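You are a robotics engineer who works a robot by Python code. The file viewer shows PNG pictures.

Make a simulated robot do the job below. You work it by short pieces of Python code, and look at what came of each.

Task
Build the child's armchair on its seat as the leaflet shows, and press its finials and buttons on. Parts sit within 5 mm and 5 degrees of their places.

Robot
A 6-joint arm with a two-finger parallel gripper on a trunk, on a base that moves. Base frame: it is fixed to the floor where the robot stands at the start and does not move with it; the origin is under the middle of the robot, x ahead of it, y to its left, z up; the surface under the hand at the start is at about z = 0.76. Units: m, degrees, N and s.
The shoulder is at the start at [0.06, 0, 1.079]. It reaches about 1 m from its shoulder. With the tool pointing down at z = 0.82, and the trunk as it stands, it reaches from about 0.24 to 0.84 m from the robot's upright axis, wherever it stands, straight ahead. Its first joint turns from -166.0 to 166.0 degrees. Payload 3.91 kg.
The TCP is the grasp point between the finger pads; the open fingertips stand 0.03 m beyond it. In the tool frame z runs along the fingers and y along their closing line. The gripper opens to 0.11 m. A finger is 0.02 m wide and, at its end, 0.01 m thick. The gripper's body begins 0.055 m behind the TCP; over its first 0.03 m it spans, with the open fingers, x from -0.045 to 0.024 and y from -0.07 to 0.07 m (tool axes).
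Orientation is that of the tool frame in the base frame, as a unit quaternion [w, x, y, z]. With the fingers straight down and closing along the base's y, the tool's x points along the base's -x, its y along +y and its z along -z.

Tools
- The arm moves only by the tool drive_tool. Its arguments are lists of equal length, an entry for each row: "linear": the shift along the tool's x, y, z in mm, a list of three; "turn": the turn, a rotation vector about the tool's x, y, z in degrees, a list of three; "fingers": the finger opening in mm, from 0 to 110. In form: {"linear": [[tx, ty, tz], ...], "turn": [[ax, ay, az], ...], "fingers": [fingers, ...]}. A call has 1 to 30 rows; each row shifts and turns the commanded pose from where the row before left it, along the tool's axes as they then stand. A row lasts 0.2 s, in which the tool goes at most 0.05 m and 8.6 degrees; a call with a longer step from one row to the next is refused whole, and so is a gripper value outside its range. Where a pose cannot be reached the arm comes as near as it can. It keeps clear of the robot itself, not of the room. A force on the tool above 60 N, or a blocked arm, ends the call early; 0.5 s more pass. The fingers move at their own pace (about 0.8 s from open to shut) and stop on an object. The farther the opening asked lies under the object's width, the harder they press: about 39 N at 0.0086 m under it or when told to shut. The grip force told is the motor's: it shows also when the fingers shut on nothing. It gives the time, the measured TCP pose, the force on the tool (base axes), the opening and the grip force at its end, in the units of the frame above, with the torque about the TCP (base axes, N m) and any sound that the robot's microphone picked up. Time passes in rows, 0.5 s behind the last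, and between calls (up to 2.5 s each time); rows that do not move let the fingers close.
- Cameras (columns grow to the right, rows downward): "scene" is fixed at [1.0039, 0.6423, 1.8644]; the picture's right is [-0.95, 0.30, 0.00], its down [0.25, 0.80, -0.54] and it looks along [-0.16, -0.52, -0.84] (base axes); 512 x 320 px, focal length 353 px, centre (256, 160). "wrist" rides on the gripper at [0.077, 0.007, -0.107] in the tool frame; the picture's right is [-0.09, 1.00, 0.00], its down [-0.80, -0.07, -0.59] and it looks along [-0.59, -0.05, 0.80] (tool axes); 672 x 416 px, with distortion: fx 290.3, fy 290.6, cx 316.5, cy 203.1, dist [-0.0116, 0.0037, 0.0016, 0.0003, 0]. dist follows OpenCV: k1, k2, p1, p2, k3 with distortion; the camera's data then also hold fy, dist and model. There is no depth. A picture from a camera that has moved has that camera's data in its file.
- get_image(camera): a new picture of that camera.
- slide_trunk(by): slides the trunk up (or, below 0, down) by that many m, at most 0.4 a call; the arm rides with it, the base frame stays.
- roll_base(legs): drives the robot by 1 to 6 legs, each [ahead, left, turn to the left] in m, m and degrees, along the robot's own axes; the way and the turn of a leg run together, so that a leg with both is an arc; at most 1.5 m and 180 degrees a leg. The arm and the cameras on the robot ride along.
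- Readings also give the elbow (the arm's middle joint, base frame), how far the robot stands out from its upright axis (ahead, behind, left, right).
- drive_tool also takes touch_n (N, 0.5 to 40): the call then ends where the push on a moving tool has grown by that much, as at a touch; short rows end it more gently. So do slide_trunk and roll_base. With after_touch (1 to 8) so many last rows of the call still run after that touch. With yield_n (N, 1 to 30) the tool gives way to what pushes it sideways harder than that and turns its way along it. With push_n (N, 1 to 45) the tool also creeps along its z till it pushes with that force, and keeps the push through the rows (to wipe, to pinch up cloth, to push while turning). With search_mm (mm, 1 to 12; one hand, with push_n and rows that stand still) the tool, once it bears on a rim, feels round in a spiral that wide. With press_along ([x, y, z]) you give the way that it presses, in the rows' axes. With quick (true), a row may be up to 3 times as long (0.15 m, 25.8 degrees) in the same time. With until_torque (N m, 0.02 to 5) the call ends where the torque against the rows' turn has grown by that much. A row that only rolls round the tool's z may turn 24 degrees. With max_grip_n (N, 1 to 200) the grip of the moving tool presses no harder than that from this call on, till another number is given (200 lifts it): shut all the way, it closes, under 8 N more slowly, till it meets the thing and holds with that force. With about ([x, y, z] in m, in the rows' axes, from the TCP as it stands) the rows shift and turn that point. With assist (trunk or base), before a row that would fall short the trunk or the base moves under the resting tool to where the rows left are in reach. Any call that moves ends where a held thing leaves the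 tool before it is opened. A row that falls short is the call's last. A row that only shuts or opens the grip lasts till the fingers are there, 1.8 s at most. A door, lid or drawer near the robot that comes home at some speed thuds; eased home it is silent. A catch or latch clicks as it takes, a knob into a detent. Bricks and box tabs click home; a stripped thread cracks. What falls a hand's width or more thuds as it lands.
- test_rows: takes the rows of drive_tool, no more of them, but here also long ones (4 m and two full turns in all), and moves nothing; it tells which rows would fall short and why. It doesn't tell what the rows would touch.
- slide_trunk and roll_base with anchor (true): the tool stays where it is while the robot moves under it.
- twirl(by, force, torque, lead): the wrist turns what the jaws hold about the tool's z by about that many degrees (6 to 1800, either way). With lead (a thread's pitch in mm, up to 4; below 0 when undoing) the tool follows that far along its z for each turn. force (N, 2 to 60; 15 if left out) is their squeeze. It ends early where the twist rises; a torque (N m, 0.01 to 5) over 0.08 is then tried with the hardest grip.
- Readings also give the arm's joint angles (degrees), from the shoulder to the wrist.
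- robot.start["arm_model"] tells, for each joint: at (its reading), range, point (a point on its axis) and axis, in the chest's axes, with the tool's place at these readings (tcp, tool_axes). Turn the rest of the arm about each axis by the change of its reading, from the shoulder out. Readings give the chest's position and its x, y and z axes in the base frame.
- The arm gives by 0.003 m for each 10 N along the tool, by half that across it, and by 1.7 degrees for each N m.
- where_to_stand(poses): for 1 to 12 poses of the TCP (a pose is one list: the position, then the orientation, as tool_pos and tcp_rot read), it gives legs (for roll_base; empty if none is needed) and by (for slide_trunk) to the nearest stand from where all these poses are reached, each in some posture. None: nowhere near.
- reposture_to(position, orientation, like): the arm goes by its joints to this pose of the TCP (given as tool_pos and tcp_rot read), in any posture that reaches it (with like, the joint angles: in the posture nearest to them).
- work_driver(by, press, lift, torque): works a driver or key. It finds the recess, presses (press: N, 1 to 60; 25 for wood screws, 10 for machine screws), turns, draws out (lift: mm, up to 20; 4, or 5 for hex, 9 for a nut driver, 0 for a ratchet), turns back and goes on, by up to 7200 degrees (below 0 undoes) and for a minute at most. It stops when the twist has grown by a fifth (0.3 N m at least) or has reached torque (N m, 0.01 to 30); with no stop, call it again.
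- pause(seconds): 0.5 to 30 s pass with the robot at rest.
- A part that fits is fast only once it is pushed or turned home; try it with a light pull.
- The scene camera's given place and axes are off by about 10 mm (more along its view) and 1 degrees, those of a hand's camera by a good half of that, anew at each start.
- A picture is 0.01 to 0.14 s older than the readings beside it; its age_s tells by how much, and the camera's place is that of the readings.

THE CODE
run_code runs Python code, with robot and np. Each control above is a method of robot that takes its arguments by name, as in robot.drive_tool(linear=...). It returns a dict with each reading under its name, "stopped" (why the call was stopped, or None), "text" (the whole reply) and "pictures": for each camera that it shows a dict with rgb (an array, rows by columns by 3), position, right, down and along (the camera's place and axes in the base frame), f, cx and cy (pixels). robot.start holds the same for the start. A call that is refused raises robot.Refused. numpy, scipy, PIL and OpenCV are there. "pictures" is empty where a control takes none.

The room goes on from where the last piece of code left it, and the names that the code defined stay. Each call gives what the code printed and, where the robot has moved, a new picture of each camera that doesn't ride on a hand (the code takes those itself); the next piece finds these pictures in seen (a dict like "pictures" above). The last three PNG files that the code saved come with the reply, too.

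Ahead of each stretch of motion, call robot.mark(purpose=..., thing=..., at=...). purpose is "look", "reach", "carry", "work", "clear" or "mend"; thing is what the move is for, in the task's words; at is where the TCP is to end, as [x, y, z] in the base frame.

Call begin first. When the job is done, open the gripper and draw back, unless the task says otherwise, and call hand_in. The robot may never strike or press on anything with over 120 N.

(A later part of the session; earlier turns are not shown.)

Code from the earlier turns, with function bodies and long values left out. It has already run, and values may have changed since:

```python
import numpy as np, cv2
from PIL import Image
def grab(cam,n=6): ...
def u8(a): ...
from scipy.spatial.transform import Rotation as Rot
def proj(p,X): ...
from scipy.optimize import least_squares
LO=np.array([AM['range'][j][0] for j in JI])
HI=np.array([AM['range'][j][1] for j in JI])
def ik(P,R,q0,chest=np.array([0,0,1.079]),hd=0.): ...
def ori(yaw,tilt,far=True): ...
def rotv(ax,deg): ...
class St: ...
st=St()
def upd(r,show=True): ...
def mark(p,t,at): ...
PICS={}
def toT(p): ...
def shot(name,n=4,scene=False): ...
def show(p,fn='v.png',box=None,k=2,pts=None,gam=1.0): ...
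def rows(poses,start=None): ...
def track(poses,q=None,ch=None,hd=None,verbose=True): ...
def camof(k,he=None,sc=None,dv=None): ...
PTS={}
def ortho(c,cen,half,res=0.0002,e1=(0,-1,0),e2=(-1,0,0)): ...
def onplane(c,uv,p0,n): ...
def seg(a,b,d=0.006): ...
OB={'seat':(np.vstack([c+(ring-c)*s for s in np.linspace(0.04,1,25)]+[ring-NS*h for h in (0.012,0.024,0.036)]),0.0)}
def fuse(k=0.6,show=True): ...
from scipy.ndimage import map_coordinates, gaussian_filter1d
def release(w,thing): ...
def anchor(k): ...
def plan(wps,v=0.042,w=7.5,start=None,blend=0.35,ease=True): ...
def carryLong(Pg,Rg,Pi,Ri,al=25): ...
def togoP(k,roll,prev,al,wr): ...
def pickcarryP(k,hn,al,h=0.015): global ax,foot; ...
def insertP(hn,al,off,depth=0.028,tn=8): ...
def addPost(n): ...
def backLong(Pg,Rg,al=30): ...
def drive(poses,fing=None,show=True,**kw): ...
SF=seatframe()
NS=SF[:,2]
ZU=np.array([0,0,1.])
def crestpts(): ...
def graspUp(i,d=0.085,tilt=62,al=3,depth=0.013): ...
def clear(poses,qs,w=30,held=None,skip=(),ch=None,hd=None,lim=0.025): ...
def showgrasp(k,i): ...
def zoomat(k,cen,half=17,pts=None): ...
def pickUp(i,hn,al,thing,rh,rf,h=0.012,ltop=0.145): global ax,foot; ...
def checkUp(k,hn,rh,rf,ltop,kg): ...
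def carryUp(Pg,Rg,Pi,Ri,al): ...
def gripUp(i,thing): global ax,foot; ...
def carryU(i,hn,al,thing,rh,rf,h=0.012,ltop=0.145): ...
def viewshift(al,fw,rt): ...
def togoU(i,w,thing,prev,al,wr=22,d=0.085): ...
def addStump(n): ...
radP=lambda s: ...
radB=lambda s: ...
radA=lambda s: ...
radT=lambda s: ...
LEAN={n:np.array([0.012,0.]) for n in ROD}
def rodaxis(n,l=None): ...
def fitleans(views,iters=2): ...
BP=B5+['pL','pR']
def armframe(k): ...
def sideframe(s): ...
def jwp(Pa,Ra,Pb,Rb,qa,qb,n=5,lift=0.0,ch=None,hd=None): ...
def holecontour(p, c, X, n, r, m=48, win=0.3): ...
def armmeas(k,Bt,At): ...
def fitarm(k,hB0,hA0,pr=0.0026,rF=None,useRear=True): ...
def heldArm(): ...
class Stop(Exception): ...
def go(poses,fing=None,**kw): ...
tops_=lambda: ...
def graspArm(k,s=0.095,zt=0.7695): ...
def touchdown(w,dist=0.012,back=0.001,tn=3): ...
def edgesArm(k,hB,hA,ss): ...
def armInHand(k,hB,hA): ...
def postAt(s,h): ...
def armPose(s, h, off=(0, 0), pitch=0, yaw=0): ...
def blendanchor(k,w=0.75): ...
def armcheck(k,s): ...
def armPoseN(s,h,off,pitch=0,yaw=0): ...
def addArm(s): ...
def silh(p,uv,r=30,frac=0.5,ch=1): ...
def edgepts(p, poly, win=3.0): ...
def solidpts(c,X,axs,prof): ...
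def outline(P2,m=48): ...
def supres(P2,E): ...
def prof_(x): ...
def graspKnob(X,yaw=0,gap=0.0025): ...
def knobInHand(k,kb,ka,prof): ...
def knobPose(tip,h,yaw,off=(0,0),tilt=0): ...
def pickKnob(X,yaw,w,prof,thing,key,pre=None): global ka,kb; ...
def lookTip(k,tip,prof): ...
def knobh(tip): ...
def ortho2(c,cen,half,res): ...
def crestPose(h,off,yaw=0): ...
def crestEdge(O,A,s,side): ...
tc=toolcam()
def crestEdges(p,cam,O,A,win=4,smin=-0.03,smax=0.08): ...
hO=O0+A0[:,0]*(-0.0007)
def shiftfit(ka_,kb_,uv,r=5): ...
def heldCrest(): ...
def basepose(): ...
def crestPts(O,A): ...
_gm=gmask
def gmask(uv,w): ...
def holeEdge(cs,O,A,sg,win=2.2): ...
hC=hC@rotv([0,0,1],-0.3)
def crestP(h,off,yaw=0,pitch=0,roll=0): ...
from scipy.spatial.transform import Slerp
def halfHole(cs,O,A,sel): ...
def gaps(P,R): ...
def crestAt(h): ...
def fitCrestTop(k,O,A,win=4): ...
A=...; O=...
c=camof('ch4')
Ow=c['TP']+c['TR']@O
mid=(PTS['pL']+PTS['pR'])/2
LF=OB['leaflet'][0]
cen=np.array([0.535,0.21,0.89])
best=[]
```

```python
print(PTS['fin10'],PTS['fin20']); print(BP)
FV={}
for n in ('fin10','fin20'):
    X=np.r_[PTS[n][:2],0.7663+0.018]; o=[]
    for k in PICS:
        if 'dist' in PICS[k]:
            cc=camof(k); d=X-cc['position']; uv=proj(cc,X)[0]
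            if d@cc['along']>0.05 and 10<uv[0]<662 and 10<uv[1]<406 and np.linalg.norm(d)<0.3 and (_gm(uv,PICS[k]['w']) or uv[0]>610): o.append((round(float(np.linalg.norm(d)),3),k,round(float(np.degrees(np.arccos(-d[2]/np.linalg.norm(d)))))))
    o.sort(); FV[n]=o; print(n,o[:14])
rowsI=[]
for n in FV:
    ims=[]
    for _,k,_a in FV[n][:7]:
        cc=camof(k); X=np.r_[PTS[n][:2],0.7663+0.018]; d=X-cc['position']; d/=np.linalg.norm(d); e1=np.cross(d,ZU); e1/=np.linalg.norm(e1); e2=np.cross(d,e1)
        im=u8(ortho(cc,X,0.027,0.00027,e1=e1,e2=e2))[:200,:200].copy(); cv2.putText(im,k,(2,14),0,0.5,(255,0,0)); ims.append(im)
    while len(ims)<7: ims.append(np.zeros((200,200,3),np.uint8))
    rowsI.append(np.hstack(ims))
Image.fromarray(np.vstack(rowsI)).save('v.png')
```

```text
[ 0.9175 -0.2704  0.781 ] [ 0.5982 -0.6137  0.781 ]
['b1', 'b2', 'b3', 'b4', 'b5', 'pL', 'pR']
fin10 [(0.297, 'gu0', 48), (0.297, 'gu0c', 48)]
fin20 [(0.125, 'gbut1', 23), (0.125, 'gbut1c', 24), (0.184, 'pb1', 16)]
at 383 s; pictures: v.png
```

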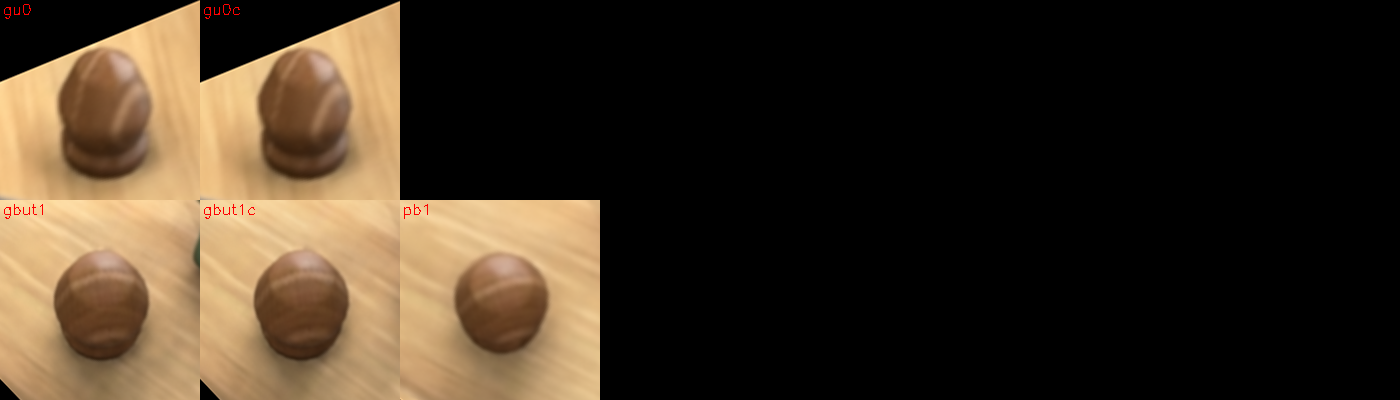

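```python
def finView(k,X,half=0.027,res=0.00027):
    cc=camof(k); d=X-cc['position']; d/=np.linalg.norm(d); e1=np.cross(d,ZU); e1/=np.linalg.norm(e1); e2=np.cross(d,e1); n=int(round(2*half/res))
    im=u8(ortho(cc,X,half,res,e1=e1,e2=e2))[:n,:n].copy(); cv2.putText(im,k,(2,14),0,0.5,(255,0,0)); return im
rowsI=[]
for n in ('fin10','fin20'):
    X=np.r_[PTS[n][:2],0.7663+0.018]; o=[]
    for k in PICS:
        if 'dist' in PICS[k] and not k.endswith('c') or k=='gc':
            cc=camof(k); d=X-cc['position']; uv=proj(cc,X)[0]
            if d@cc['along']>0.05 and 8<uv[0]<664 and 8<uv[1]<406 and np.linalg.norm(d)<0.5 and (uv[1]<285 or uv[0]>610 or uv[0]<40): o.append((round(float(np.linalg.norm(d)),3),k,round(float(np.degrees(np.arccos(-d[2]/np.linalg.norm(d)))))))
    o.sort(); FV[n]=o; print(n,o[:14])
    ims=[finView(k,X) for _,k,_a in o[:14]]
    while len(ims)<14: ims.append(np.zeros((200,200,3),np.uint8))
    rowsI+=[np.hstack(ims[:7]),np.hstack(ims[7:])]
Image.fromarray(np.vstack(rowsI)).save('v.png')
```

```text
fin10 [(0.297, 'gu0', 48), (0.307, 'w4', 4), (0.324, 'u0', 21), (0.351, 'gc', 71), (0.353, 'gu1', 47), (0.355, 'gcl', 69), (0.386, 'ca2', 42), (0.428, 'u1', 45), (0.435, 'pa2', 63), (0.477, 'jstR', 32), (0.477, 'rstR', 32), (0.491, 'tR4', 33)]
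fin20 [(0.125, 'gbut1', 23), (0.184, 'pb1', 16), (0.317, 'g7', 73), (0.368, 'g5', 75), (0.394, 'gP2', 79)]
at 383 s; pictures: v.png
```

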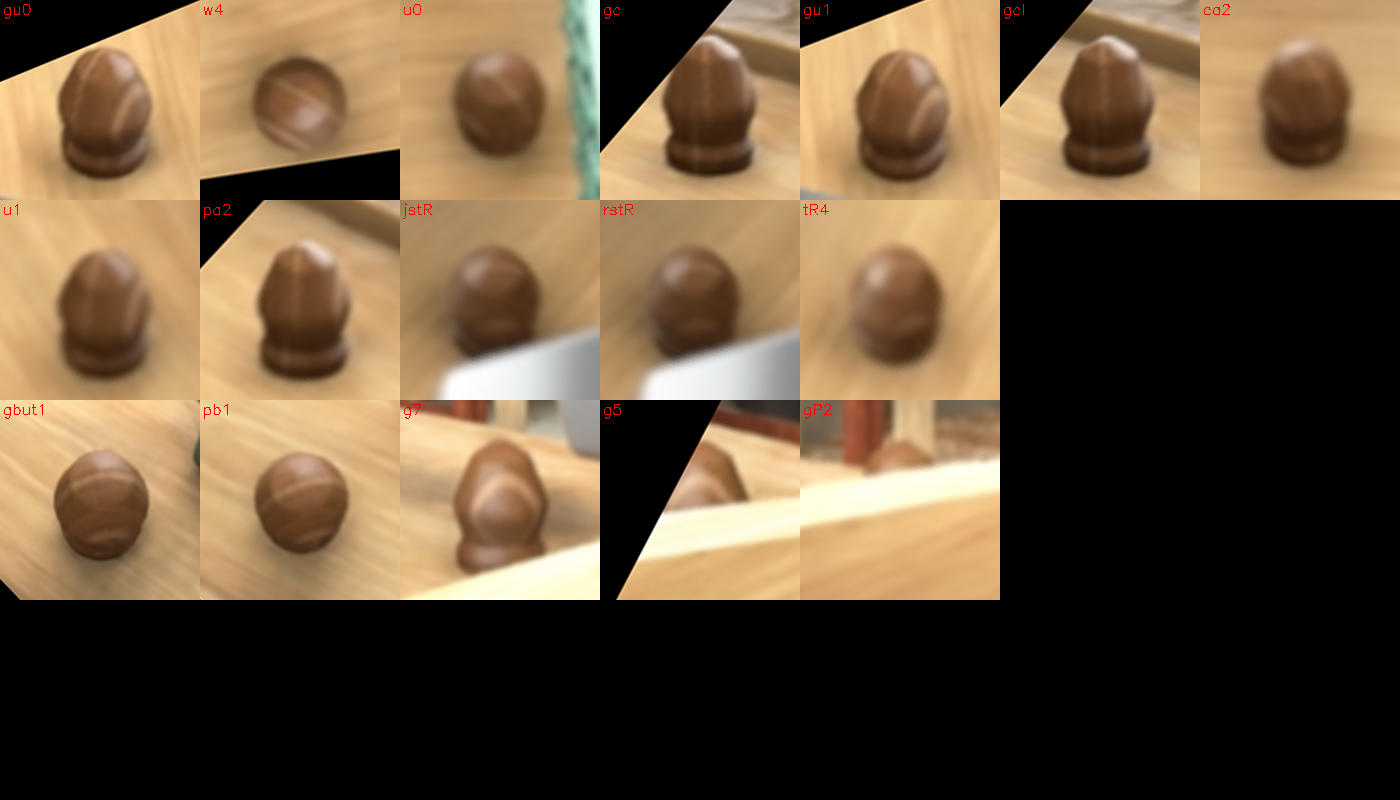

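```python
Z0=0.7663
def fprof(p): return [(0,p[0]),(0.0045,p[0]),(p[2],p[1]),(p[4],p[3]),(p[5],0.0008)]
fp=np.array([0.012,0.0126,0.0175,0.0078,0.031,0.036])
FX={'fin1':np.r_[PTS['fin10'][:2],Z0],'fin2':np.r_[PTS['fin20'][:2],Z0]}
FK={'fin1':['gu0','w4','u0','gcl','gu1','u1','pa2','ca2'],'fin2':['gbut1','pb1','g7']}
DU={}
for it in range(4):
    D=[]
    for n in FK:
        for k in FK[n]:
            cc=camof(k); du=DU.get((n,k),np.zeros(2)); E=edgepts(cc,outline(solidpts(cc,FX[n],ZU,fprof(fp))+du,64),3.0 if it==0 else 1.8)
            if k=='g7': E=E[(E[:,2:]@(proj(cc,FX[n]+ZU*0.03)-proj(cc,FX[n]))[0])>-3]
            D.append((n,k,cc,E))
    def res(x):
        r=[]; P={'fin1':np.r_[x[0:2],Z0],'fin2':np.r_[x[2:4],Z0]}; du=x[10:].reshape(-1,2)
        for i,(n,k,cc,E) in enumerate(D):
            r.append(supres(solidpts(cc,P[n],ZU,fprof(x[4:10]))+du[i]*1000,E)/0.5); dist=np.linalg.norm(P[n]-cc['position']); r.append(du[i]*1000/(0.0008/dist*290+0.5))
        return np.concatenate(r)
    s=least_squares(res,np.r_[FX['fin1'][:2],FX['fin2'][:2],fp,np.ravel([DU.get((n,k),np.zeros(2))/1000 for n,k,_,_ in D])],x_scale=0.001,loss='soft_l1')
    FX={'fin1':np.r_[s.x[0:2],Z0],'fin2':np.r_[s.x[2:4],Z0]}; fp=s.x[4:10]
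    for i,(n,k,_,_) in enumerate(D): DU[(n,k)]=s.x[10:].reshape(-1,2)[i]*1000
print(FX,(fp*1000).round(2),np.median(np.abs(s.fun))); print({k[1]:v.round(1).tolist() for k,v in DU.items()})
ims=[]
for n,k in (('fin1','gcl'),('fin1','gu0'),('fin2','g7'),('fin2','gbut1')):
    cc=camof(k); P2=solidpts(cc,FX[n],ZU,fprof(fp))+DU[(n,k)]; m=P2.mean(0); r=int(np.ptp(P2,axis=0).max()*0.7); x0=int(min(max(m[0]-r,0),672-2*r)); y0=int(min(max(m[1]-r,0),416-2*r))
    ims.append(cv2.resize(show(cc,None,box=(x0,y0,x0+2*r,y0+2*r),k=360/(2*r),pts=outline(P2,24)),(360,360)))
Image.fromarray(np.hstack(ims)).save('v.png')
```

```text
{'fin1': array([ 0.9198, -0.2711,  0.7663]), 'fin2': array([ 0.5967, -0.614 ,  0.7663])} [11.77 12.56 19.03  8.26 30.25 35.49] 0.34674626807813524
{'gu0': [-0.6, 1.7], 'w4': [-0.3, 1.6], 'u0': [-0.8, 1.0], 'gcl': [0.7, 0.1], 'gu1': [0.3, 2.3], 'u1': [0.3, 1.3], 'pa2': [0.8, -1.3], 'ca2': [-0.3, 0.2], 'gbut1': [0.1, 4.6], 'pb1': [0.5, 3.9], 'g7': [0.6, -1.0]}
at 383 s; pictures: v.png
```

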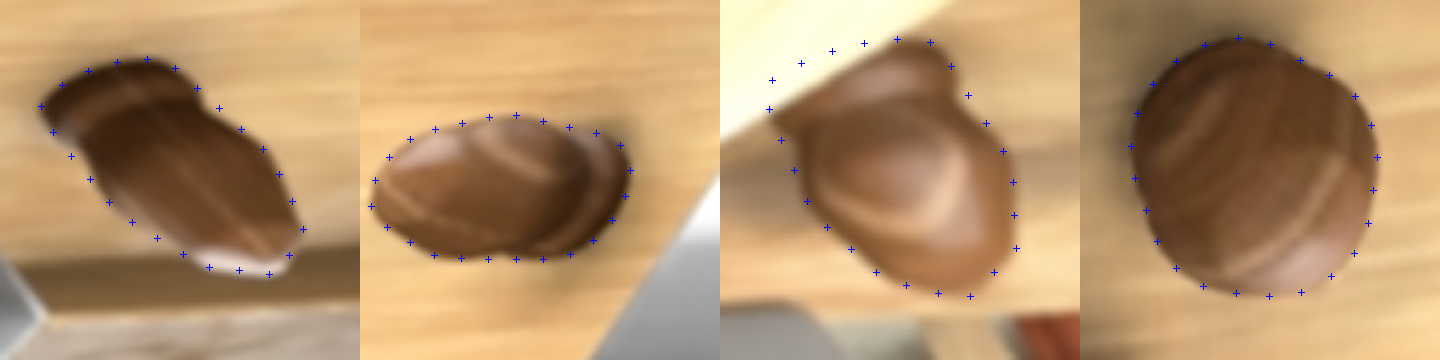

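```python
FP=fprof(fp)
for n,o in (('pL',(0.033,0.002)),('pR',(0.032,-0.002))): LEAN[n]=np.array(o)
for n in ['b1','b2','b3','b4','b5']: LEAN[n]=np.array([0.031,0.])
for n in ['pL','pR','b1','b2','b3','b4','b5']:
    f,a=rodaxis(n); OB[n]=(seg(f,f+a*(0.2955 if n[0]=='p' else 0.24),0.004),OB[n][1])
Oc=mid+NS*0.283+SF[:,0]*0.0093; Ac=SF@rotv([0,1,0],1.9); s_=np.linspace(-0.14,0.14,60)
OB['crest']=(np.vstack([crestEdge(Oc-Ac[:,2]*d,Ac,s_,0) for d in (0.0116,0.025,0.0384)]),0.0125)
for n in FX: OB[n]=(seg(FX[n]+ZU*0.012,FX[n]+ZU*0.024,0.004),0.0125)
def graspFin(X,yaw,t,zc=0.019):
    R=ori(yaw,t,False); return X+ZU*0.019-R[:,2]*zc,R
def finPose(side,h,yaw,t,kb_=None,ka_=None,off=(0,0)):
    f,a=rodaxis(side); Rg=ori(0,t,False)
    if kb_ is None: P,_=graspFin(np.zeros(3),0,t); kb_=Rg.T@(-P); ka_=Rg.T@ZU
    R=ori(yaw,t,False); cur=R@ka_; ax=np.cross(cur,a); R=rotv(ax,np.degrees(np.arcsin(np.linalg.norm(ax))))@R
    return f+a*h+SF@np.array([off[0],off[1],0])/1000-R@kb_,R
for base in [(0.16,0.1),(0.16,0.0),(0.16,-0.05)]:
    ch=np.array([base[0],base[1],1.12])
    for t in (40,45):
        o=[]
        for side in ('pL','pR'):
            yw=np.degrees(np.arctan2(PTS[side][1]-base[1],0.83)); P,R=finPose(side,0.318,yw,t); q,e=ik(P,R,[0,50,30,0,60,0],ch,0); o.append((side,q.round(0)[1:5].tolist(),round(e,1)))
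        for n in FX:
            yw=np.degrees(np.arctan2(FX[n][1]-base[1],FX[n][0]-base[0])); P,R=graspFin(FX[n],yw,t); q,e=ik(P,R,[-yw,70,70,0,10,0],ch,0); o.append((n,q.round(0).tolist(),round(e,1)))
        print(base,t,o)
print(LO,HI)
```

```text
(0.16, 0.1) 40 [('pL', [51.0, 27.0, -3.0, 70.0], np.float64(0.0)), ('pR', [51.0, 27.0, -4.0, 70.0], np.float64(0.0)), ('fin1', [24.0, 81.0, 57.0, -32.0, 3.0, 34.0], np.float64(1.7)), ('fin2', [63.0, 83.0, 57.0, -91.0, -3.0, 87.0], np.float64(0.0))]
(0.16, 0.1) 45 [('pL', [47.0, 35.0, -4.0, 61.0], np.float64(0.0)), ('pR', [48.0, 35.0, -5.0, 61.0], np.float64(0.0)), ('fin1', [23.0, 81.0, 54.0, 5.0, -0.0, -3.0], np.float64(10.4)), ('fin2', [58.0, 82.0, 52.0, -6.0, 1.0, 7.0], np.float64(3.6))]
(0.16, 0.0) 40 [('pL', [55.0, 18.0, -2.0, 74.0], np.float64(0.0)), ('pR', [49.0, 30.0, -3.0, 69.0], np.float64(0.0)), ('fin1', [16.0, 77.0, 63.0, -3.0, 0.0, 5.0], np.float64(11.7)), ('fin2', [53.0, 75.0, 67.0, 17.0, -2.0, -16.0], np.float64(2.1))]
(0.16, 0.0) 45 [('pL', [51.0, 27.0, -3.0, 64.0], np.float64(0.0)), ('pR', [46.0, 38.0, -4.0, 59.0], np.float64(0.0)), ('fin1', [17.0, 77.0, 60.0, 39.0, -3.0, -37.0], np.float64(3.2)), ('fin2', [53.0, 76.0, 70.0, 6.0, -11.0, -5.0], np.float64(0.0))]
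(0.16, -0.05) 40 [('pL', [59.0, 10.0, -2.0, 78.0], np.float64(0.0)), ('pR', [49.0, 30.0, -3.0, 69.0], np.float64(0.0)), ('fin1', [13.0, 76.0, 65.0, 11.0, -1.0, -9.0], np.float64(12.0)), ('fin2', [50.0, 73.0, 76.0, 8.0, -9.0, -7.0], np.float64(0.0))]
(0.16, -0.05) 45 [('pL', [55.0, 21.0, -2.0, 66.0], np.float64(0.0)), ('pR', [46.0, 37.0, -4.0, 59.0], np.float64(0.0)), ('fin1', [12.0, 76.0, 64.0, 30.0, -6.0, -27.0], np.float64(0.0)), ('fin2', [50.0, 74.0, 79.0, 5.0, -18.0, -3.0], np.float64(0.0))]
[-164.  -84.    2. -164. -115. -172.] [164. 118. 152. 164. 115. 172.]
at 383 s; pictures: none, as the robot has not moved
```

```python
ch=np.array([0.16,0.05,1.12])
for n,yws in (('fin1',(-5,0,5,10)),('fin2',(-40,-30,-20))):
    for yw in yws:
        P,R=graspFin(FX[n],yw,40); best=None
        for q0 in ([20,70,70,70,20,-70],[20,70,70,-70,20,70]):
            q,e=ik(P,R,q0,ch,0)
            if q[4]>0 and (best is None or e<best[1]): best=(q,e)
        print(n,yw,best[0].round(0),round(best[1],1))
blendanchor('ch4',0.5)
P0=st.cP.copy(); R0_=st.cR.copy(); Pt=np.array([0.872,0.366,1.27]); Rt=ori(-15,0,False)
sl=Slerp([0,1],Rot.from_matrix([R0_,Rt]))
b_=SF[:,0]*0.008
pl=plan([(P0+b_+NS*0.012,R0_),(P0+b_+NS*0.066,R0_),(np.array([0.955,0.13,1.285]),sl(0.17).as_matrix()),(np.array([0.895,0.24,1.283]),sl(0.55).as_matrix()),(Pt,Rt)],v=0.036,w=7.5,blend=0.25)
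qs,e=track(pl); b=clear(pl,qs,46)
lin,tu=rows(pl); print(robot.test_rows(linear=lin,turn=tu,fingers=[46.]*len(pl))['text'][:600])
print([(SF.T@(p-P0)*1000).round(0).tolist() for p,_ in pl[:8]])
```

```text
fin1 -5 [ 25.  78.  50.  44.  18. -58.] 0.0
fin1 0 [ 26.  79.  48.  47.  23. -65.] 0.0
fin1 5 [ 27.  79.  46.  48.  27. -71.] 0.0
fin1 10 [ 28.  80.  44.  49.  32. -75.] 0.0
fin2 -40 [ 61.  78.  51.  47.  18. -61.] 0.0
fin2 -30 [ 63.  79.  48.  50.  27. -73.] 0.0
fin2 -20 [ 65.  80.  44.  50.  36. -81.] 0.0
rows 20 ikerr 0.0 maxstep [2. 4. 6. 0. 6. 7.] min [ -19.   12.   19.   -6.   86. -164.] max [ -9.  54.  82.  -0. 109. -66.] end [ -9.  12.  82.  -0.  86. -66.]
  near: {'fing-b3': (18, 0), 'fing-crest': (8, 0)}
every row is in reach
[[7.0, 0.0, 10.0], [8.0, -0.0, 34.0], [3.0, 3.0, 66.0], [-21.0, 14.0, 71.0], [-44.0, 26.0, 74.0], [-59.0, 43.0, 75.0], [-70.0, 63.0, 73.0], [-80.0, 83.0, 72.0]]
at 383 s; pictures: scene
```

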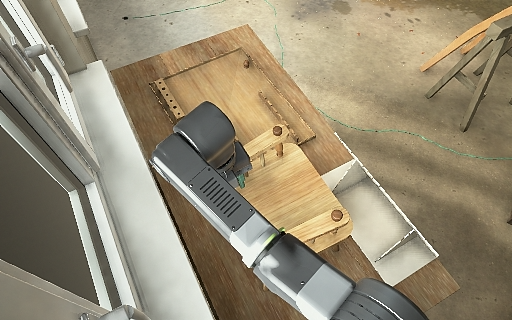

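```python
pl=plan([(P0+b_+NS*0.012,R0_),(P0+b_+NS*0.070,R0_),(np.array([0.955,0.13,1.286]),sl(0.17).as_matrix()),(np.array([0.895,0.24,1.283]),sl(0.55).as_matrix()),(Pt,Rt)],v=0.028,w=7.5,blend=0.2)
qs,e=track(pl); b=clear(pl,qs,46); assert e<0.5
print([(SF.T@(p-P0)*1000).round(0).tolist() for p,_ in pl[:7]])
lin,tu=rows(pl); assert 'every row' in robot.test_rows(linear=lin,turn=tu,fingers=[46.]*len(pl))['text']
mark('clear','crest rail',Pt); go(pl,46); fuse(); shot('ch5',8); PICS['ch5_s']=toT(grab('scene',16))
show(PICS['ch5'],'v.png',k=2); cs=camof('ch5_s')
show(cs,'s.png',box=(180,100,320,280),k=6)
```

```text
rows 21 ikerr 0.0 maxstep [2. 4. 6. 0. 5. 7.] min [ -19.   12.   19.   -6.   86. -164.] max [ -9.  54.  82.  -0. 109. -66.] end [ -9.  12.  82.  -0.  86. -66.]
  near: {'fing-b3': (15, 0), 'fing-crest': (6, 0)}
[[5.0, 0.0, 8.0], [8.0, -0.0, 26.0], [8.0, 0.0, 52.0], [-2.0, 5.0, 71.0], [-26.0, 16.0, 74.0], [-48.0, 28.0, 76.0], [-61.0, 46.0, 75.0]]
t 387.9 P [0.873  0.3644 1.2674] w 46.4 grip 0.1 F [-0.2  0.4  0. ] T [-0.01 -0.01  0.01] q [ -9.  12.  82.   0.  86. -66.] | None
    fused-cmd mm [ 0.7 -1.3 -2. ] deg [ 0.44 -0.03  0.16]
at 388 s; pictures: scene, v.png, s.png
```

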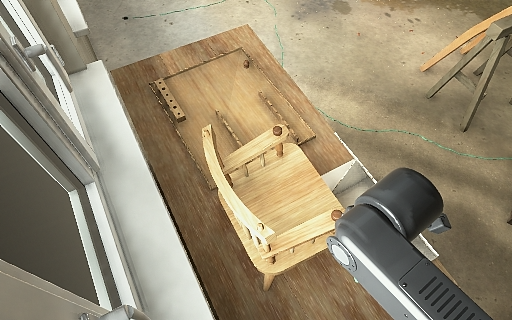

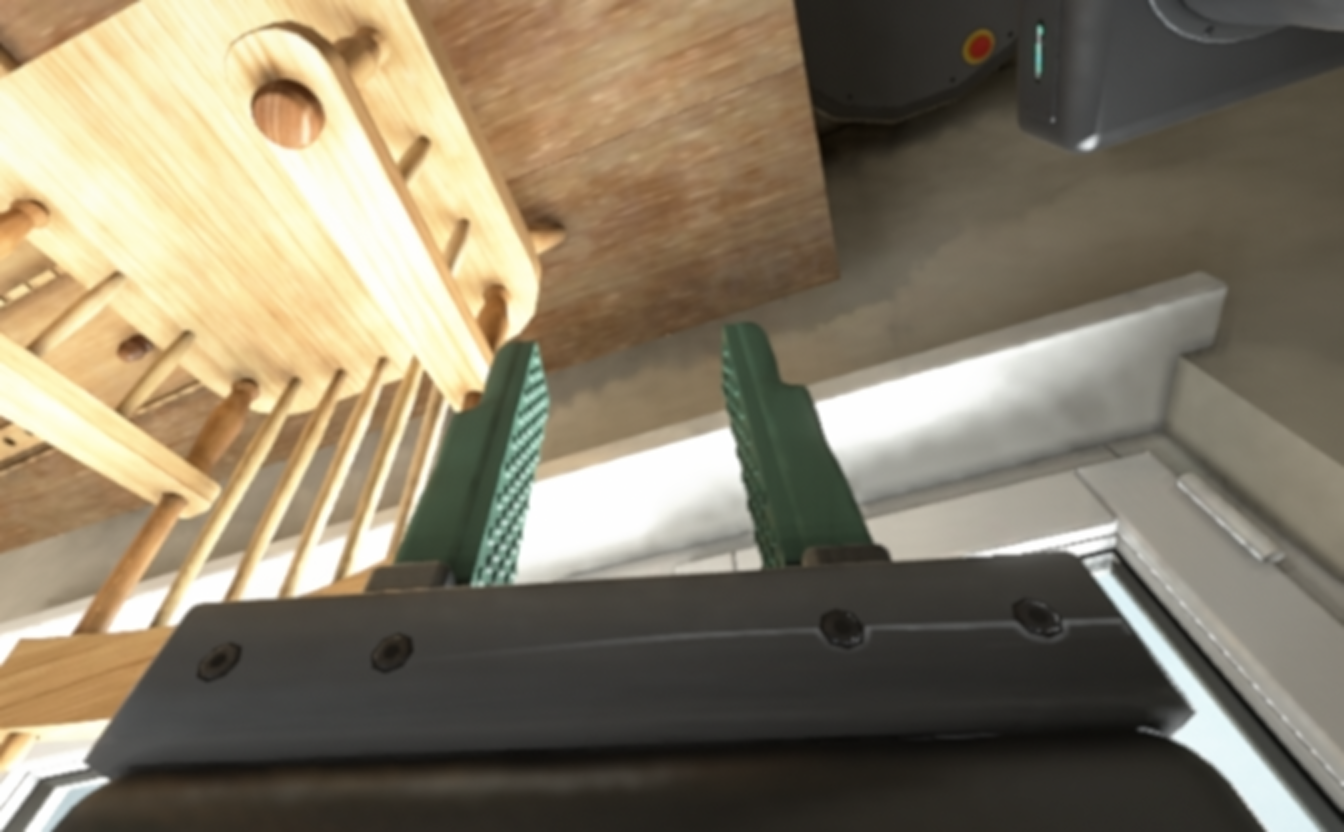

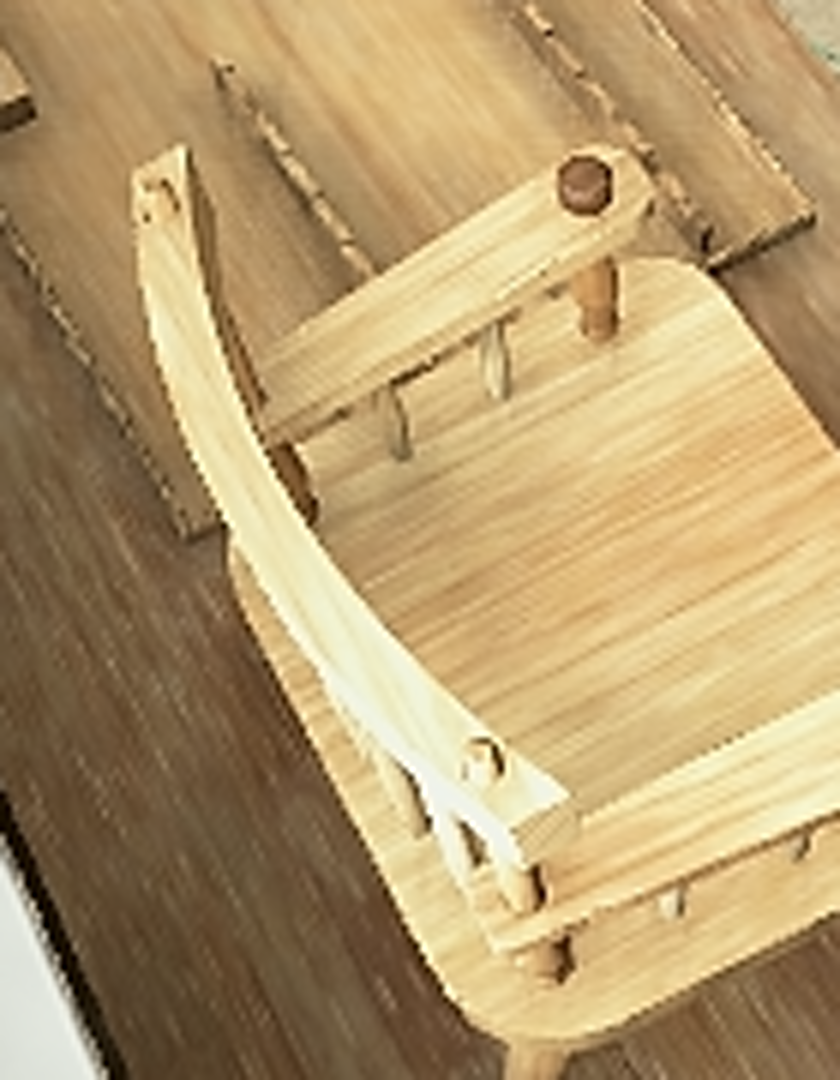

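```python
bp,bh=basepose(); d=rotv([0,0,1],-bh)[:2,:2]@(np.array([0.454,0.851])-bp); print(bp,bh,d)
mark('reach','finial',np.array([0.62,0.05,1.27]))
r=upd(robot.roll_base(legs=[[float(d[0]),float(d[1]),0.0],[0.0,float(-0.328*np.radians(-bh)),float(-bh)]])); bp,bh=basepose(); print(bp,bh)
assert not r['stopped'] and abs(bh)<3 and abs(bp[0]-0.126)<0.025 and abs(bp[1]-0.523)<0.04
d=rotv([0,0,1],-bh)[:2,:2]@(np.array([0.153,0.05])-bp); print(d)
r=upd(robot.roll_base(legs=[[float(d[0]),float(d[1]),0.0]])); print(basepose(),st.ch,st.hd,r['trunk travel left (down, up)'])
shot('f0',8); PICS['f0_s']=toT(grab('scene',16)); anchor('f0'); show(PICS['f0'],'v.png',k=2)
```

```text
[0.8778 0.8268] -89.7 [-0.0264 -0.4237]
t 394.3 stop None P [0.5828 0.5147 1.2683] z [-0.007  0.    -1.   ] w 46.4 grip 0.0 F [-0.9  0.7 -0.1] T [0.   0.01 0.02] q [ -8.9  12.1  81.8   0.1  86.4 -66.2]
    ['cut short: leg 2']
[0.1195 0.5258] -0.5999999999999996
[ 0.0385 -0.4754]
t 397.2 stop None P [0.6131 0.0408 1.2692] z [-0.006  0.001 -1.   ] w 46.4 grip 0.0 F [0.9 0.3 0.2] T [-0.01  0.   -0.02] q [ -8.9  12.1  81.8   0.1  86.4 -66.3]
(array([0.151 , 0.0533]), -0.9000000000000004) [0.1514 0.0516 1.1174] -1.0431356411732136 [-0.532, 0.008]
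at 397 s; pictures: scene, v.png
```

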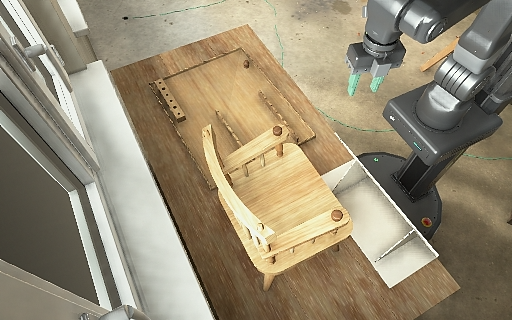

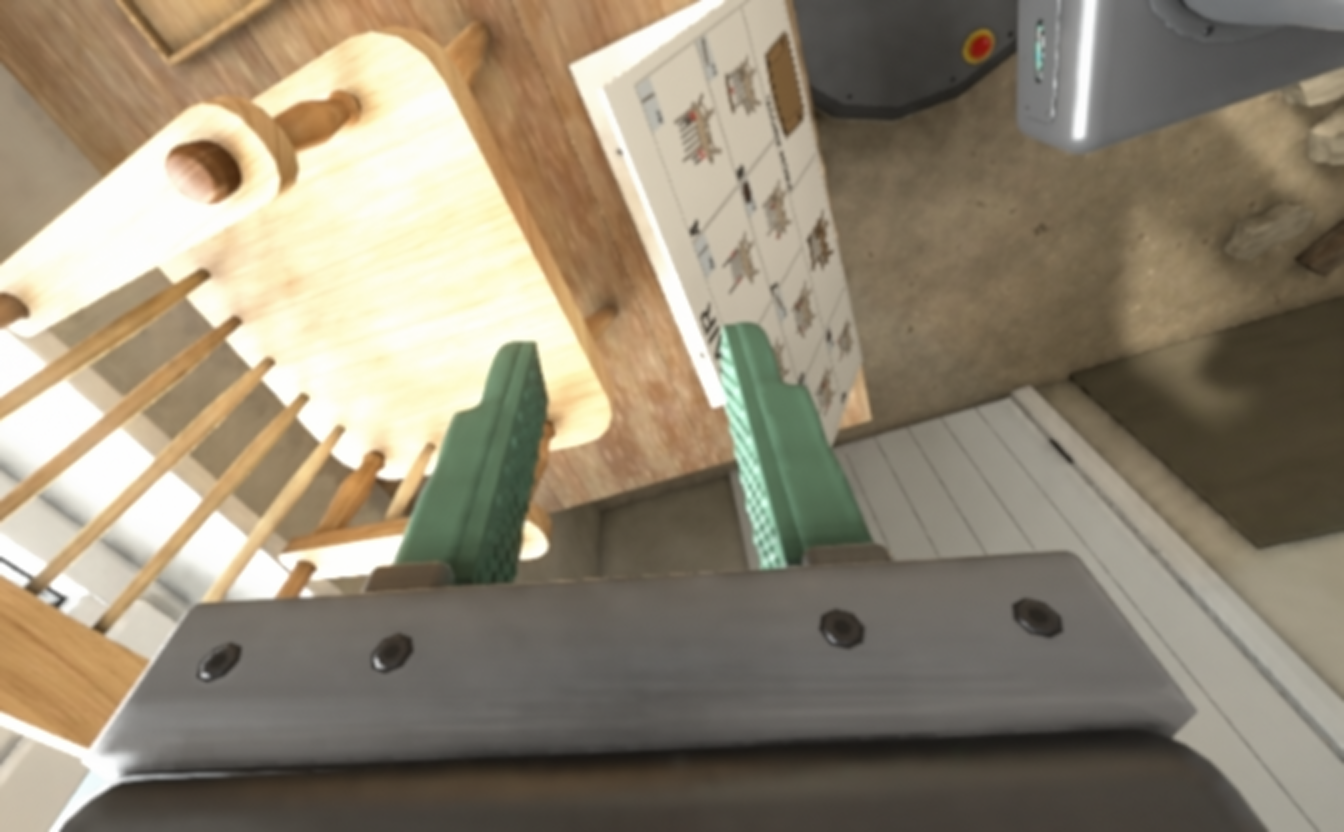

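```python
TT=40
for side in ('pL','pR'):
    yw=np.degrees(np.arctan2(PTS[side][1]-st.ch[1],0.83))
    for h in (0.325,0.283):
        P,R=finPose(side,h,yw,TT); q,e=ik(P,R,[0,50,30,0,60,0],st.ch,st.hd); print(side,round(yw),h,P,q.round(0),round(e,1))
Pg,Rg=graspFin(FX['fin1'],0,TT); Pp=Pg-Rg[:,2]*0.05
qp,e=ik(Pp,Rg,[26,79,48,47,23,-65],st.ch,st.hd); print(qp.round(0),e)
sl=Slerp([0,1],Rot.from_matrix([st.cR,Rg]))
pl=plan([(np.array([0.68,-0.15,1.16]),sl(0.42).as_matrix()),(np.array([0.80,-0.265,0.93]),sl(0.88).as_matrix()),(Pp,Rg)])
qs,e=track(pl); b=clear(pl,qs,46,lim=0.05)
lin,tu=rows(pl); print(robot.test_rows(linear=lin,turn=tu,fingers=[46.]*len(pl))['text'][:600])
pl2=plan([(Pg,Rg)],start=(Pp,Rg),v=0.02); qs2,e=track(pl2,qs[-1]); b=clear(pl2,qs2,46)
```

```text
pL 12 0.325 [0.9853 0.2227 1.2968] [-19.  55.  17.  -2.  75.   7.] 0.0
pL 12 0.283 [0.9797 0.2225 1.2552] [-19.  53.  28.  -2.  67.   7.] 0.0
pR -5 0.325 [ 0.9858 -0.024   1.2969] [-1. 52. 24. -4. 72.  5.] 0.0
pR -5 0.283 [ 0.9802 -0.0239  1.2553] [-1. 50. 33. -4. 64.  6.] 0.0
[ 26.  73.  55.  49.  23. -68.] 1.8872968147829083e-12
rows 19 ikerr 0.0 maxstep [6. 5. 5. 5. 5. 1.] min [ -9.  12.  55.   0.  23. -72.] max [ 28.  73.  84.  49.  86. -66.] end [ 26.  73.  55.  49.  23. -68.]
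  near: {'fing-fin1': (30, 18), 'fing-table': (44, 18)}
every row is in reach
rows 7 ikerr 0.0 maxstep [0. 2. 2. 1. 0. 1.] min [ 24.  73.  47.  45.  23. -68.] max [ 26.  79.  55.  49.  23. -63.] end [ 24.  79.  47.  45.  23. -63.]
  near: {'fing-fin1': (10, 3), 'fing-table': (5, 6)}
at 397 s; pictures: scene
```

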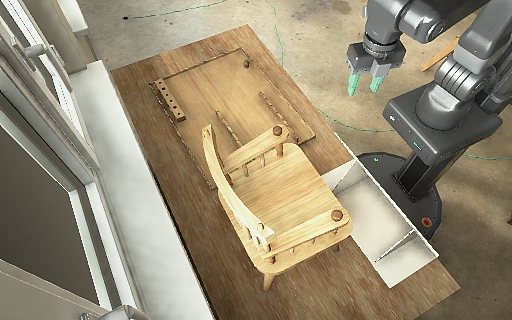

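```python
mark('reach','finial',Pg); go(pl,46); fuse(); shot('pf1',8,True); c=camof('pf1')
def fitFin(k,X,axs=ZU,win=6,free=(0.002,0.002,0.0005),sel=None):
    c=camof(k); X0=X.copy()
    for it in range(3):
        E=edgepts(c,outline(solidpts(c,X,axs,FP),64),win if it==0 else 2.5)
        if sel is not None: E=E[sel(E)]
        s=least_squares(lambda y:np.r_[supres(solidpts(c,X0+y,axs,FP),E)/0.5,y/np.array(free)],X-X0,x_scale=0.001,loss='soft_l1'); X=X0+s.x
    print(k,'shift mm',((X-X0)*1000).round(2),len(E),np.median(np.abs(s.fun)).round(2)); return X
X=fitFin('pf1',FX['fin1'])
m=proj(c,X+ZU*0.018)[0]
a=show(c,None,box=(m[0]-50,m[1]-50,m[0]+50,m[1]+50),k=8.32,pts=outline(solidpts(c,X,ZU,FP),32))
Image.fromarray(np.hstack([show(c,None,k=1),cv2.resize(a,(416,416))])).save('v.png'); Image.fromarray(a).save('z.png')
```

```text
t 401.9 P [ 0.8754 -0.2731  0.8374] w 46.4 grip 0.1 F [-0.   0.3  0.2] T [ 0.01 -0.    0.02] q [ 26.  72.  55.  49.  23. -68.] | None
    fused-cmd mm [-0.4 -1.2 -0.3] deg [ 0.05  0.   -0.05]
pf1 shift mm [ 1.58 -0.37 -0.38] 64 0.62
at 402 s; pictures: scene, v.png, z.png
```

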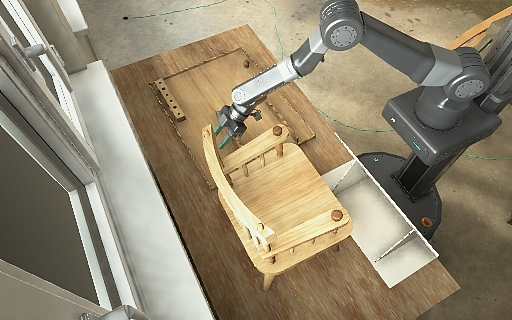

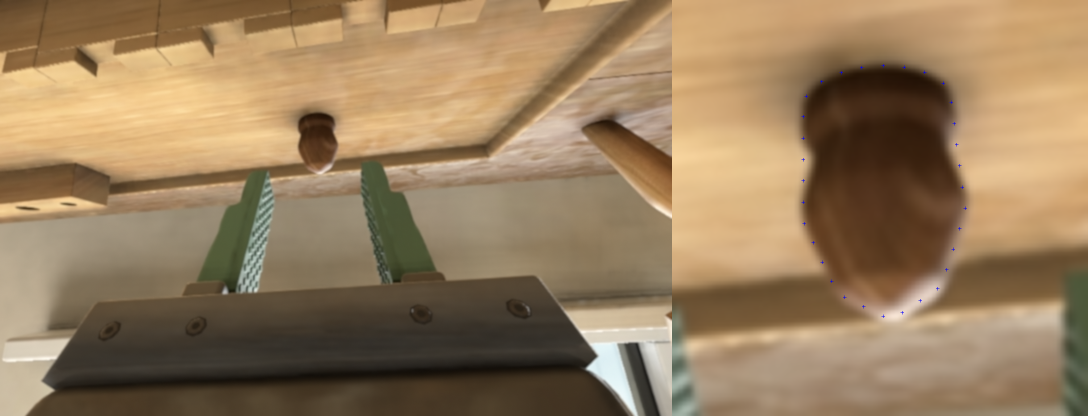

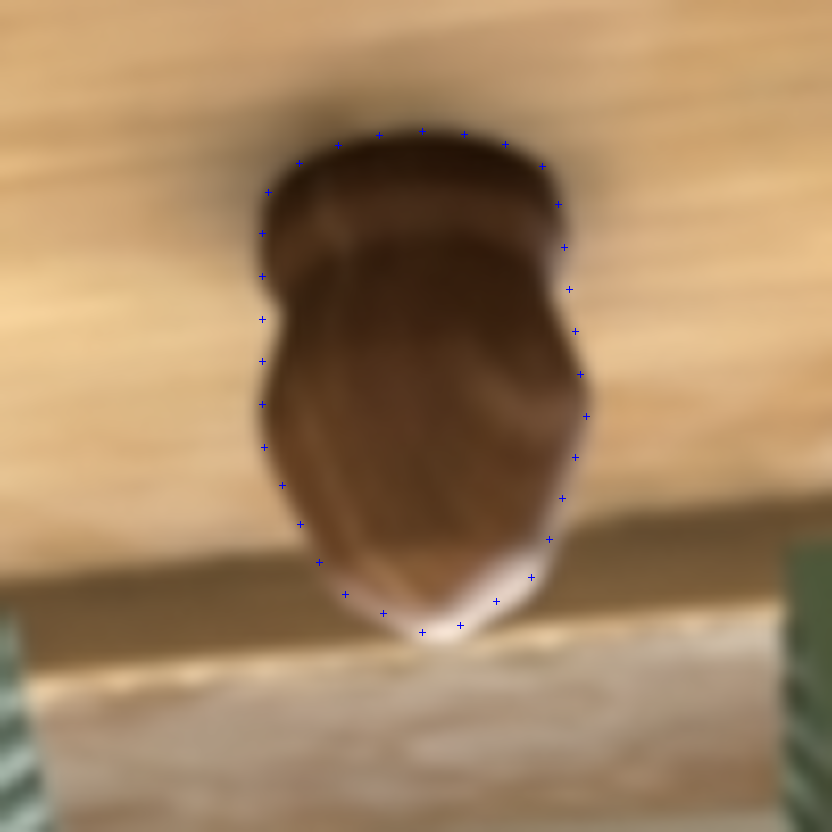

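```python
FX['fin1']=np.r_[(X[0]+FX['fin1'][0])/2,X[1],Z0]; blendanchor('pf1',0.7)
Pg,Rg=graspFin(FX['fin1'],0,TT)
pl=plan([(Pg,Rg)],v=0.022); qs,e=track(pl); assert e<0.5
go(pl,46); shot('gf1',8,True); c=camof('gf1'); print((c['TP']-st.cP)*1000)
X2=fitFin('gf1',FX['fin1']); print('in tool',(c['TR'].T@(X2+ZU*0.019-c['TP'])*1000).round(2))
m=proj(c,X2+ZU*0.018)[0]
show(c,'z.png',box=(m[0]-90,m[1]-60,m[0]+90,m[1]+60),k=7,pts=outline(solidpts(c,X2,ZU,FP),32))
```

```text
rows 6 ikerr 0.0 maxstep [1. 2. 3. 1. 0. 2.] min [ 25.  72.  47.  45.  23. -68.] max [ 26.  79.  55.  49.  23. -63.] end [ 25.  79.  47.  45.  23. -63.]
t 403.4 P [ 0.9093 -0.2722  0.7989] w 46.4 grip 0.1 F [ 0.7 -0.   1.1] T [-0.01  0.01  0.01] q [ 25.  79.  47.  45.  23. -63.] | None
[0.9325 0.3088 0.2697]
gf1 shift mm [ 3.84  0.32 -1.29] 64 0.92
in tool [-1.24 -0.   22.06]
at 403 s; pictures: scene, z.png
```

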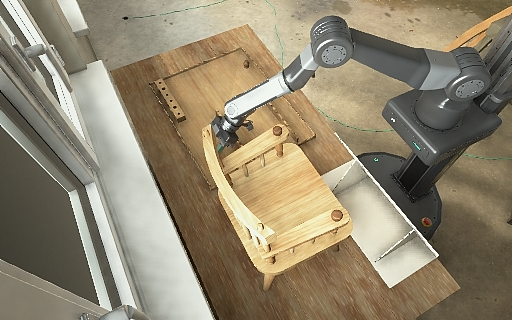

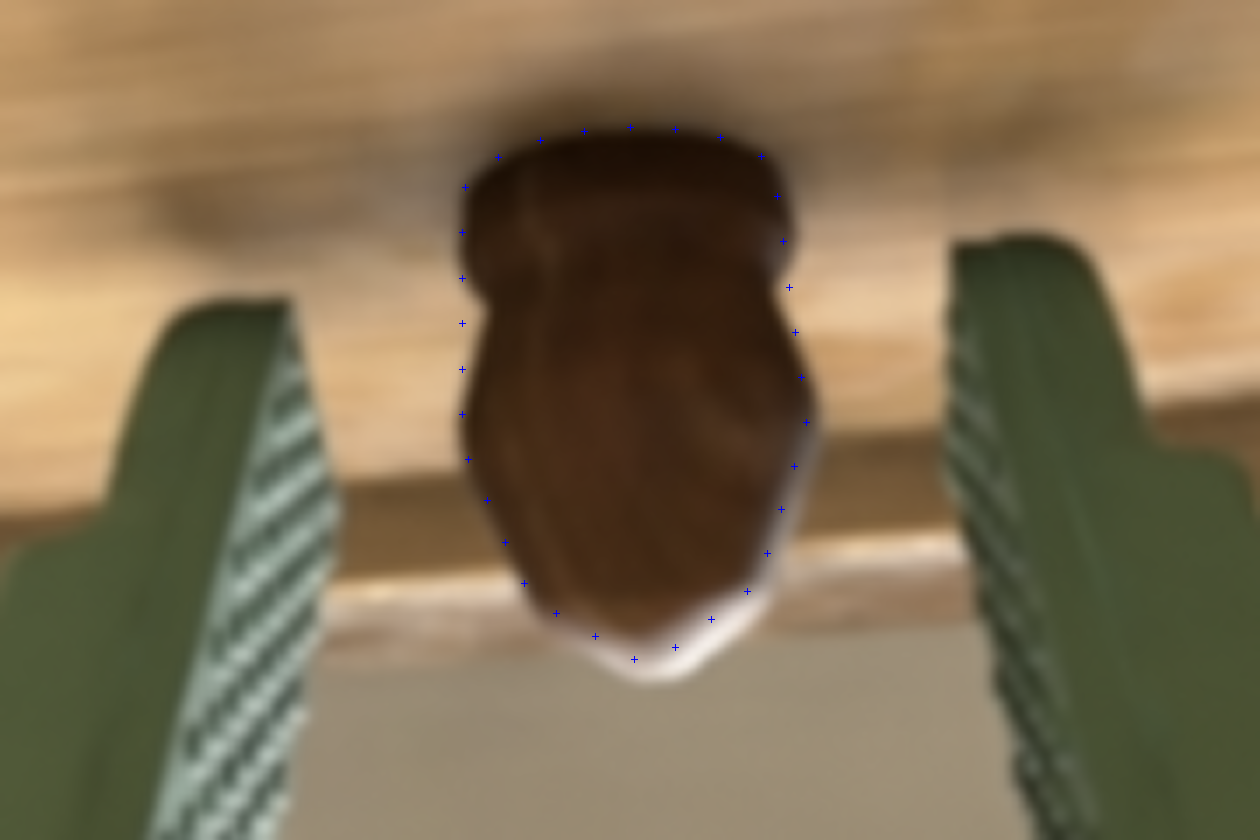

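```python
from scipy.signal import find_peaks
def edgeOuter(p,poly,win=4.0,fr=0.45):
    c0=poly.mean(0); out=[]
    for i in range(len(poly)):
        t=poly[(i+1)%len(poly)]-poly[i-1]; n=np.array([t[1],-t[0]]); n/=np.linalg.norm(n)+1e-9
        if n@(poly[i]-c0)<0: n=-n
        s=np.arange(-win,win,0.1); uv=poly[i]+s[:,None]*n
        pr=np.array([map_coordinates(p['rgb'][...,j],[uv[:,1],uv[:,0]],order=1,mode='nearest') for j in range(3)])
        g=np.linalg.norm(gaussian_filter1d(pr,4,axis=1,order=1),axis=0)*10; pk,_=find_peaks(g,height=max(6,fr*g.max()),prominence=3)
        if len(pk): out.append(np.r_[uv[pk[-1]],n])
    return np.array(out)
# joint fit of profile and place from both views, with per-view pose slack
Xs=FX['fin1'].copy(); fq=np.r_[fp[:5],0.0365]; dd={k:np.zeros(3) for k in ('pf1','gf1')}
for it in range(4):
    D={k:edgeOuter(camof(k),outline(solidpts(camof(k),Xs+dd[k],ZU,fprof(fq)),72),4 if it<2 else 3) for k in dd}
    def res(x):
        r=[]
        for i,k in enumerate(dd): r+=[supres(solidpts(camof(k),np.r_[x[:2],Z0]+x[8+3*i:11+3*i],ZU,fprof(x[2:8])),D[k])/0.5,x[8+3*i:11+3*i]/0.0006]
        r+=[(x[2:8]-fp)/[0.0002,0.00015,0.001,0.001,0.001,0.001],(x[:2]-[0.9198,-0.2711])/0.0015]
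        return np.concatenate(r)
    s=least_squares(res,np.r_[Xs[:2],fq,dd['pf1'],dd['gf1']],x_scale=0.001,loss='cauchy'); Xs=np.r_[s.x[:2],Z0]; fq=s.x[2:8]; dd={'pf1':s.x[8:11],'gf1':s.x[11:14]}
print(Xs,(fq*1000).round(2),{k:(v*1000).round(2) for k,v in dd.items()},np.median(np.abs(s.fun)))
c=camof('gf1'); X2=Xs+dd['gf1']; print('in tool',(c['TR'].T@(X2+ZU*0.019-c['TP'])*1000).round(2))
a=show(c,None,box=(m[0]-50,m[1]-55,m[0]+50,m[1]+55),k=7,pts=outline(solidpts(c,X2,ZU,fprof(fq)),40)); b=show(c,None,box=(m[0]-50,m[1]-55,m[0]+50,m[1]+55),k=7,pts=D['gf1'][:,:2],gam=0.7)
Image.fromarray(np.hstack([a,b])).save('z.png')
```

```text
[ 0.9206 -0.271   0.7663] [11.74 12.6  19.1   8.08 31.28 35.91] {'pf1': array([-0.02, -0.37,  0.11]), 'gf1': array([0.13, 0.46, 0.54])} 0.47798772261704414
in tool [ 0.45  0.63 18.26]
at 403 s; pictures: z.png
```

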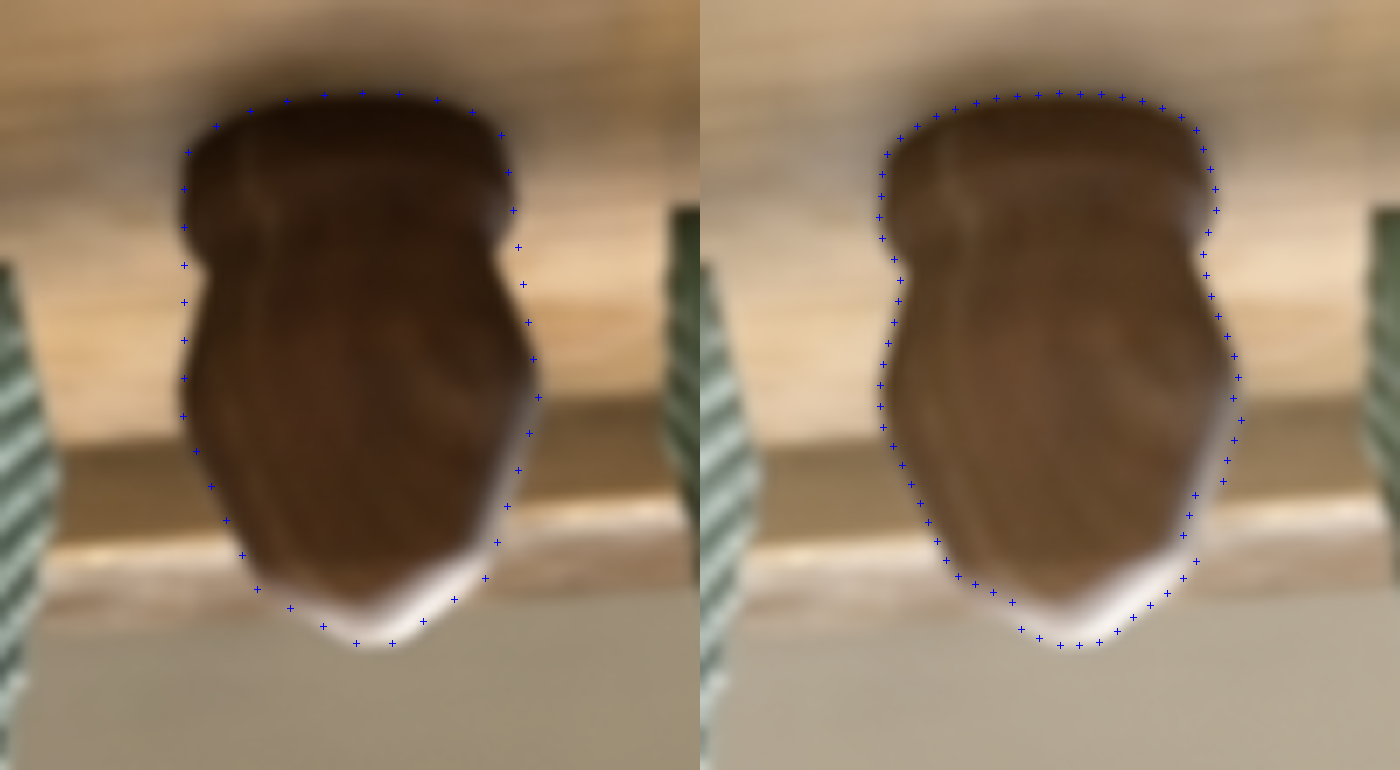

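```python
FP=fprof(fq); kb=c['TR'].T@(X2-c['TP']); ka=c['TR'].T@ZU
go([(st.cP,st.cR)],0); shot('gf1c',8)
def finInHand(k,kb,ka,draw=True):
    p=PICS[k]; y=np.zeros(4); C=kb+ka*0.019; C[1]=0
    def pose(y): a=rotv([0,1,0],y[3]*1000)@ka; return C+y[:3]-a*0.019,a
    for it in range(3):
        b,a=pose(y); E=edgeOuter(p,outline(solidpts(tc,b,a,FP),72),4 if it==0 else 3); E=E[np.abs(E[:,3])>0.45]
        s=least_squares(lambda y:np.r_[supres(solidpts(tc,*pose(y),FP),E)/0.5,y/[0.0007,0.0005,0.0007,0.002]],y+1e-9,x_scale=0.001,loss='cauchy'); y=s.x
    print(k,'shift mm, pitch deg',(y*1000).round(2),len(E),np.median(np.abs(s.fun)).round(2)); return pose(y)
b1,a1=finInHand('gf1c',kb,ka)
bx=(m[0]-50,m[1]-55,m[0]+50,m[1]+55)
Image.fromarray(np.hstack([show(PICS['gf1'],None,box=bx,k=7,pts=outline(solidpts(tc,kb,ka,FP),40),gam=0.7),show(PICS['gf1c'],None,box=bx,k=7,pts=outline(solidpts(tc,kb,ka,FP),40),gam=0.7)])).save('z.png')
```

```text
t 404.4 P [ 0.9088 -0.2719  0.7991] w 24.8 grip 39.1 F [ 0.1 -1.2  0.1] T [ 0.02 -0.01  0.02] q [ 25.  79.  47.  46.  23. -64.] | None
gf1c shift mm, pitch deg [ 0.21 -0.16 -0.2  -0.12] 30 0.35
at 404 s; pictures: scene, z.png
```

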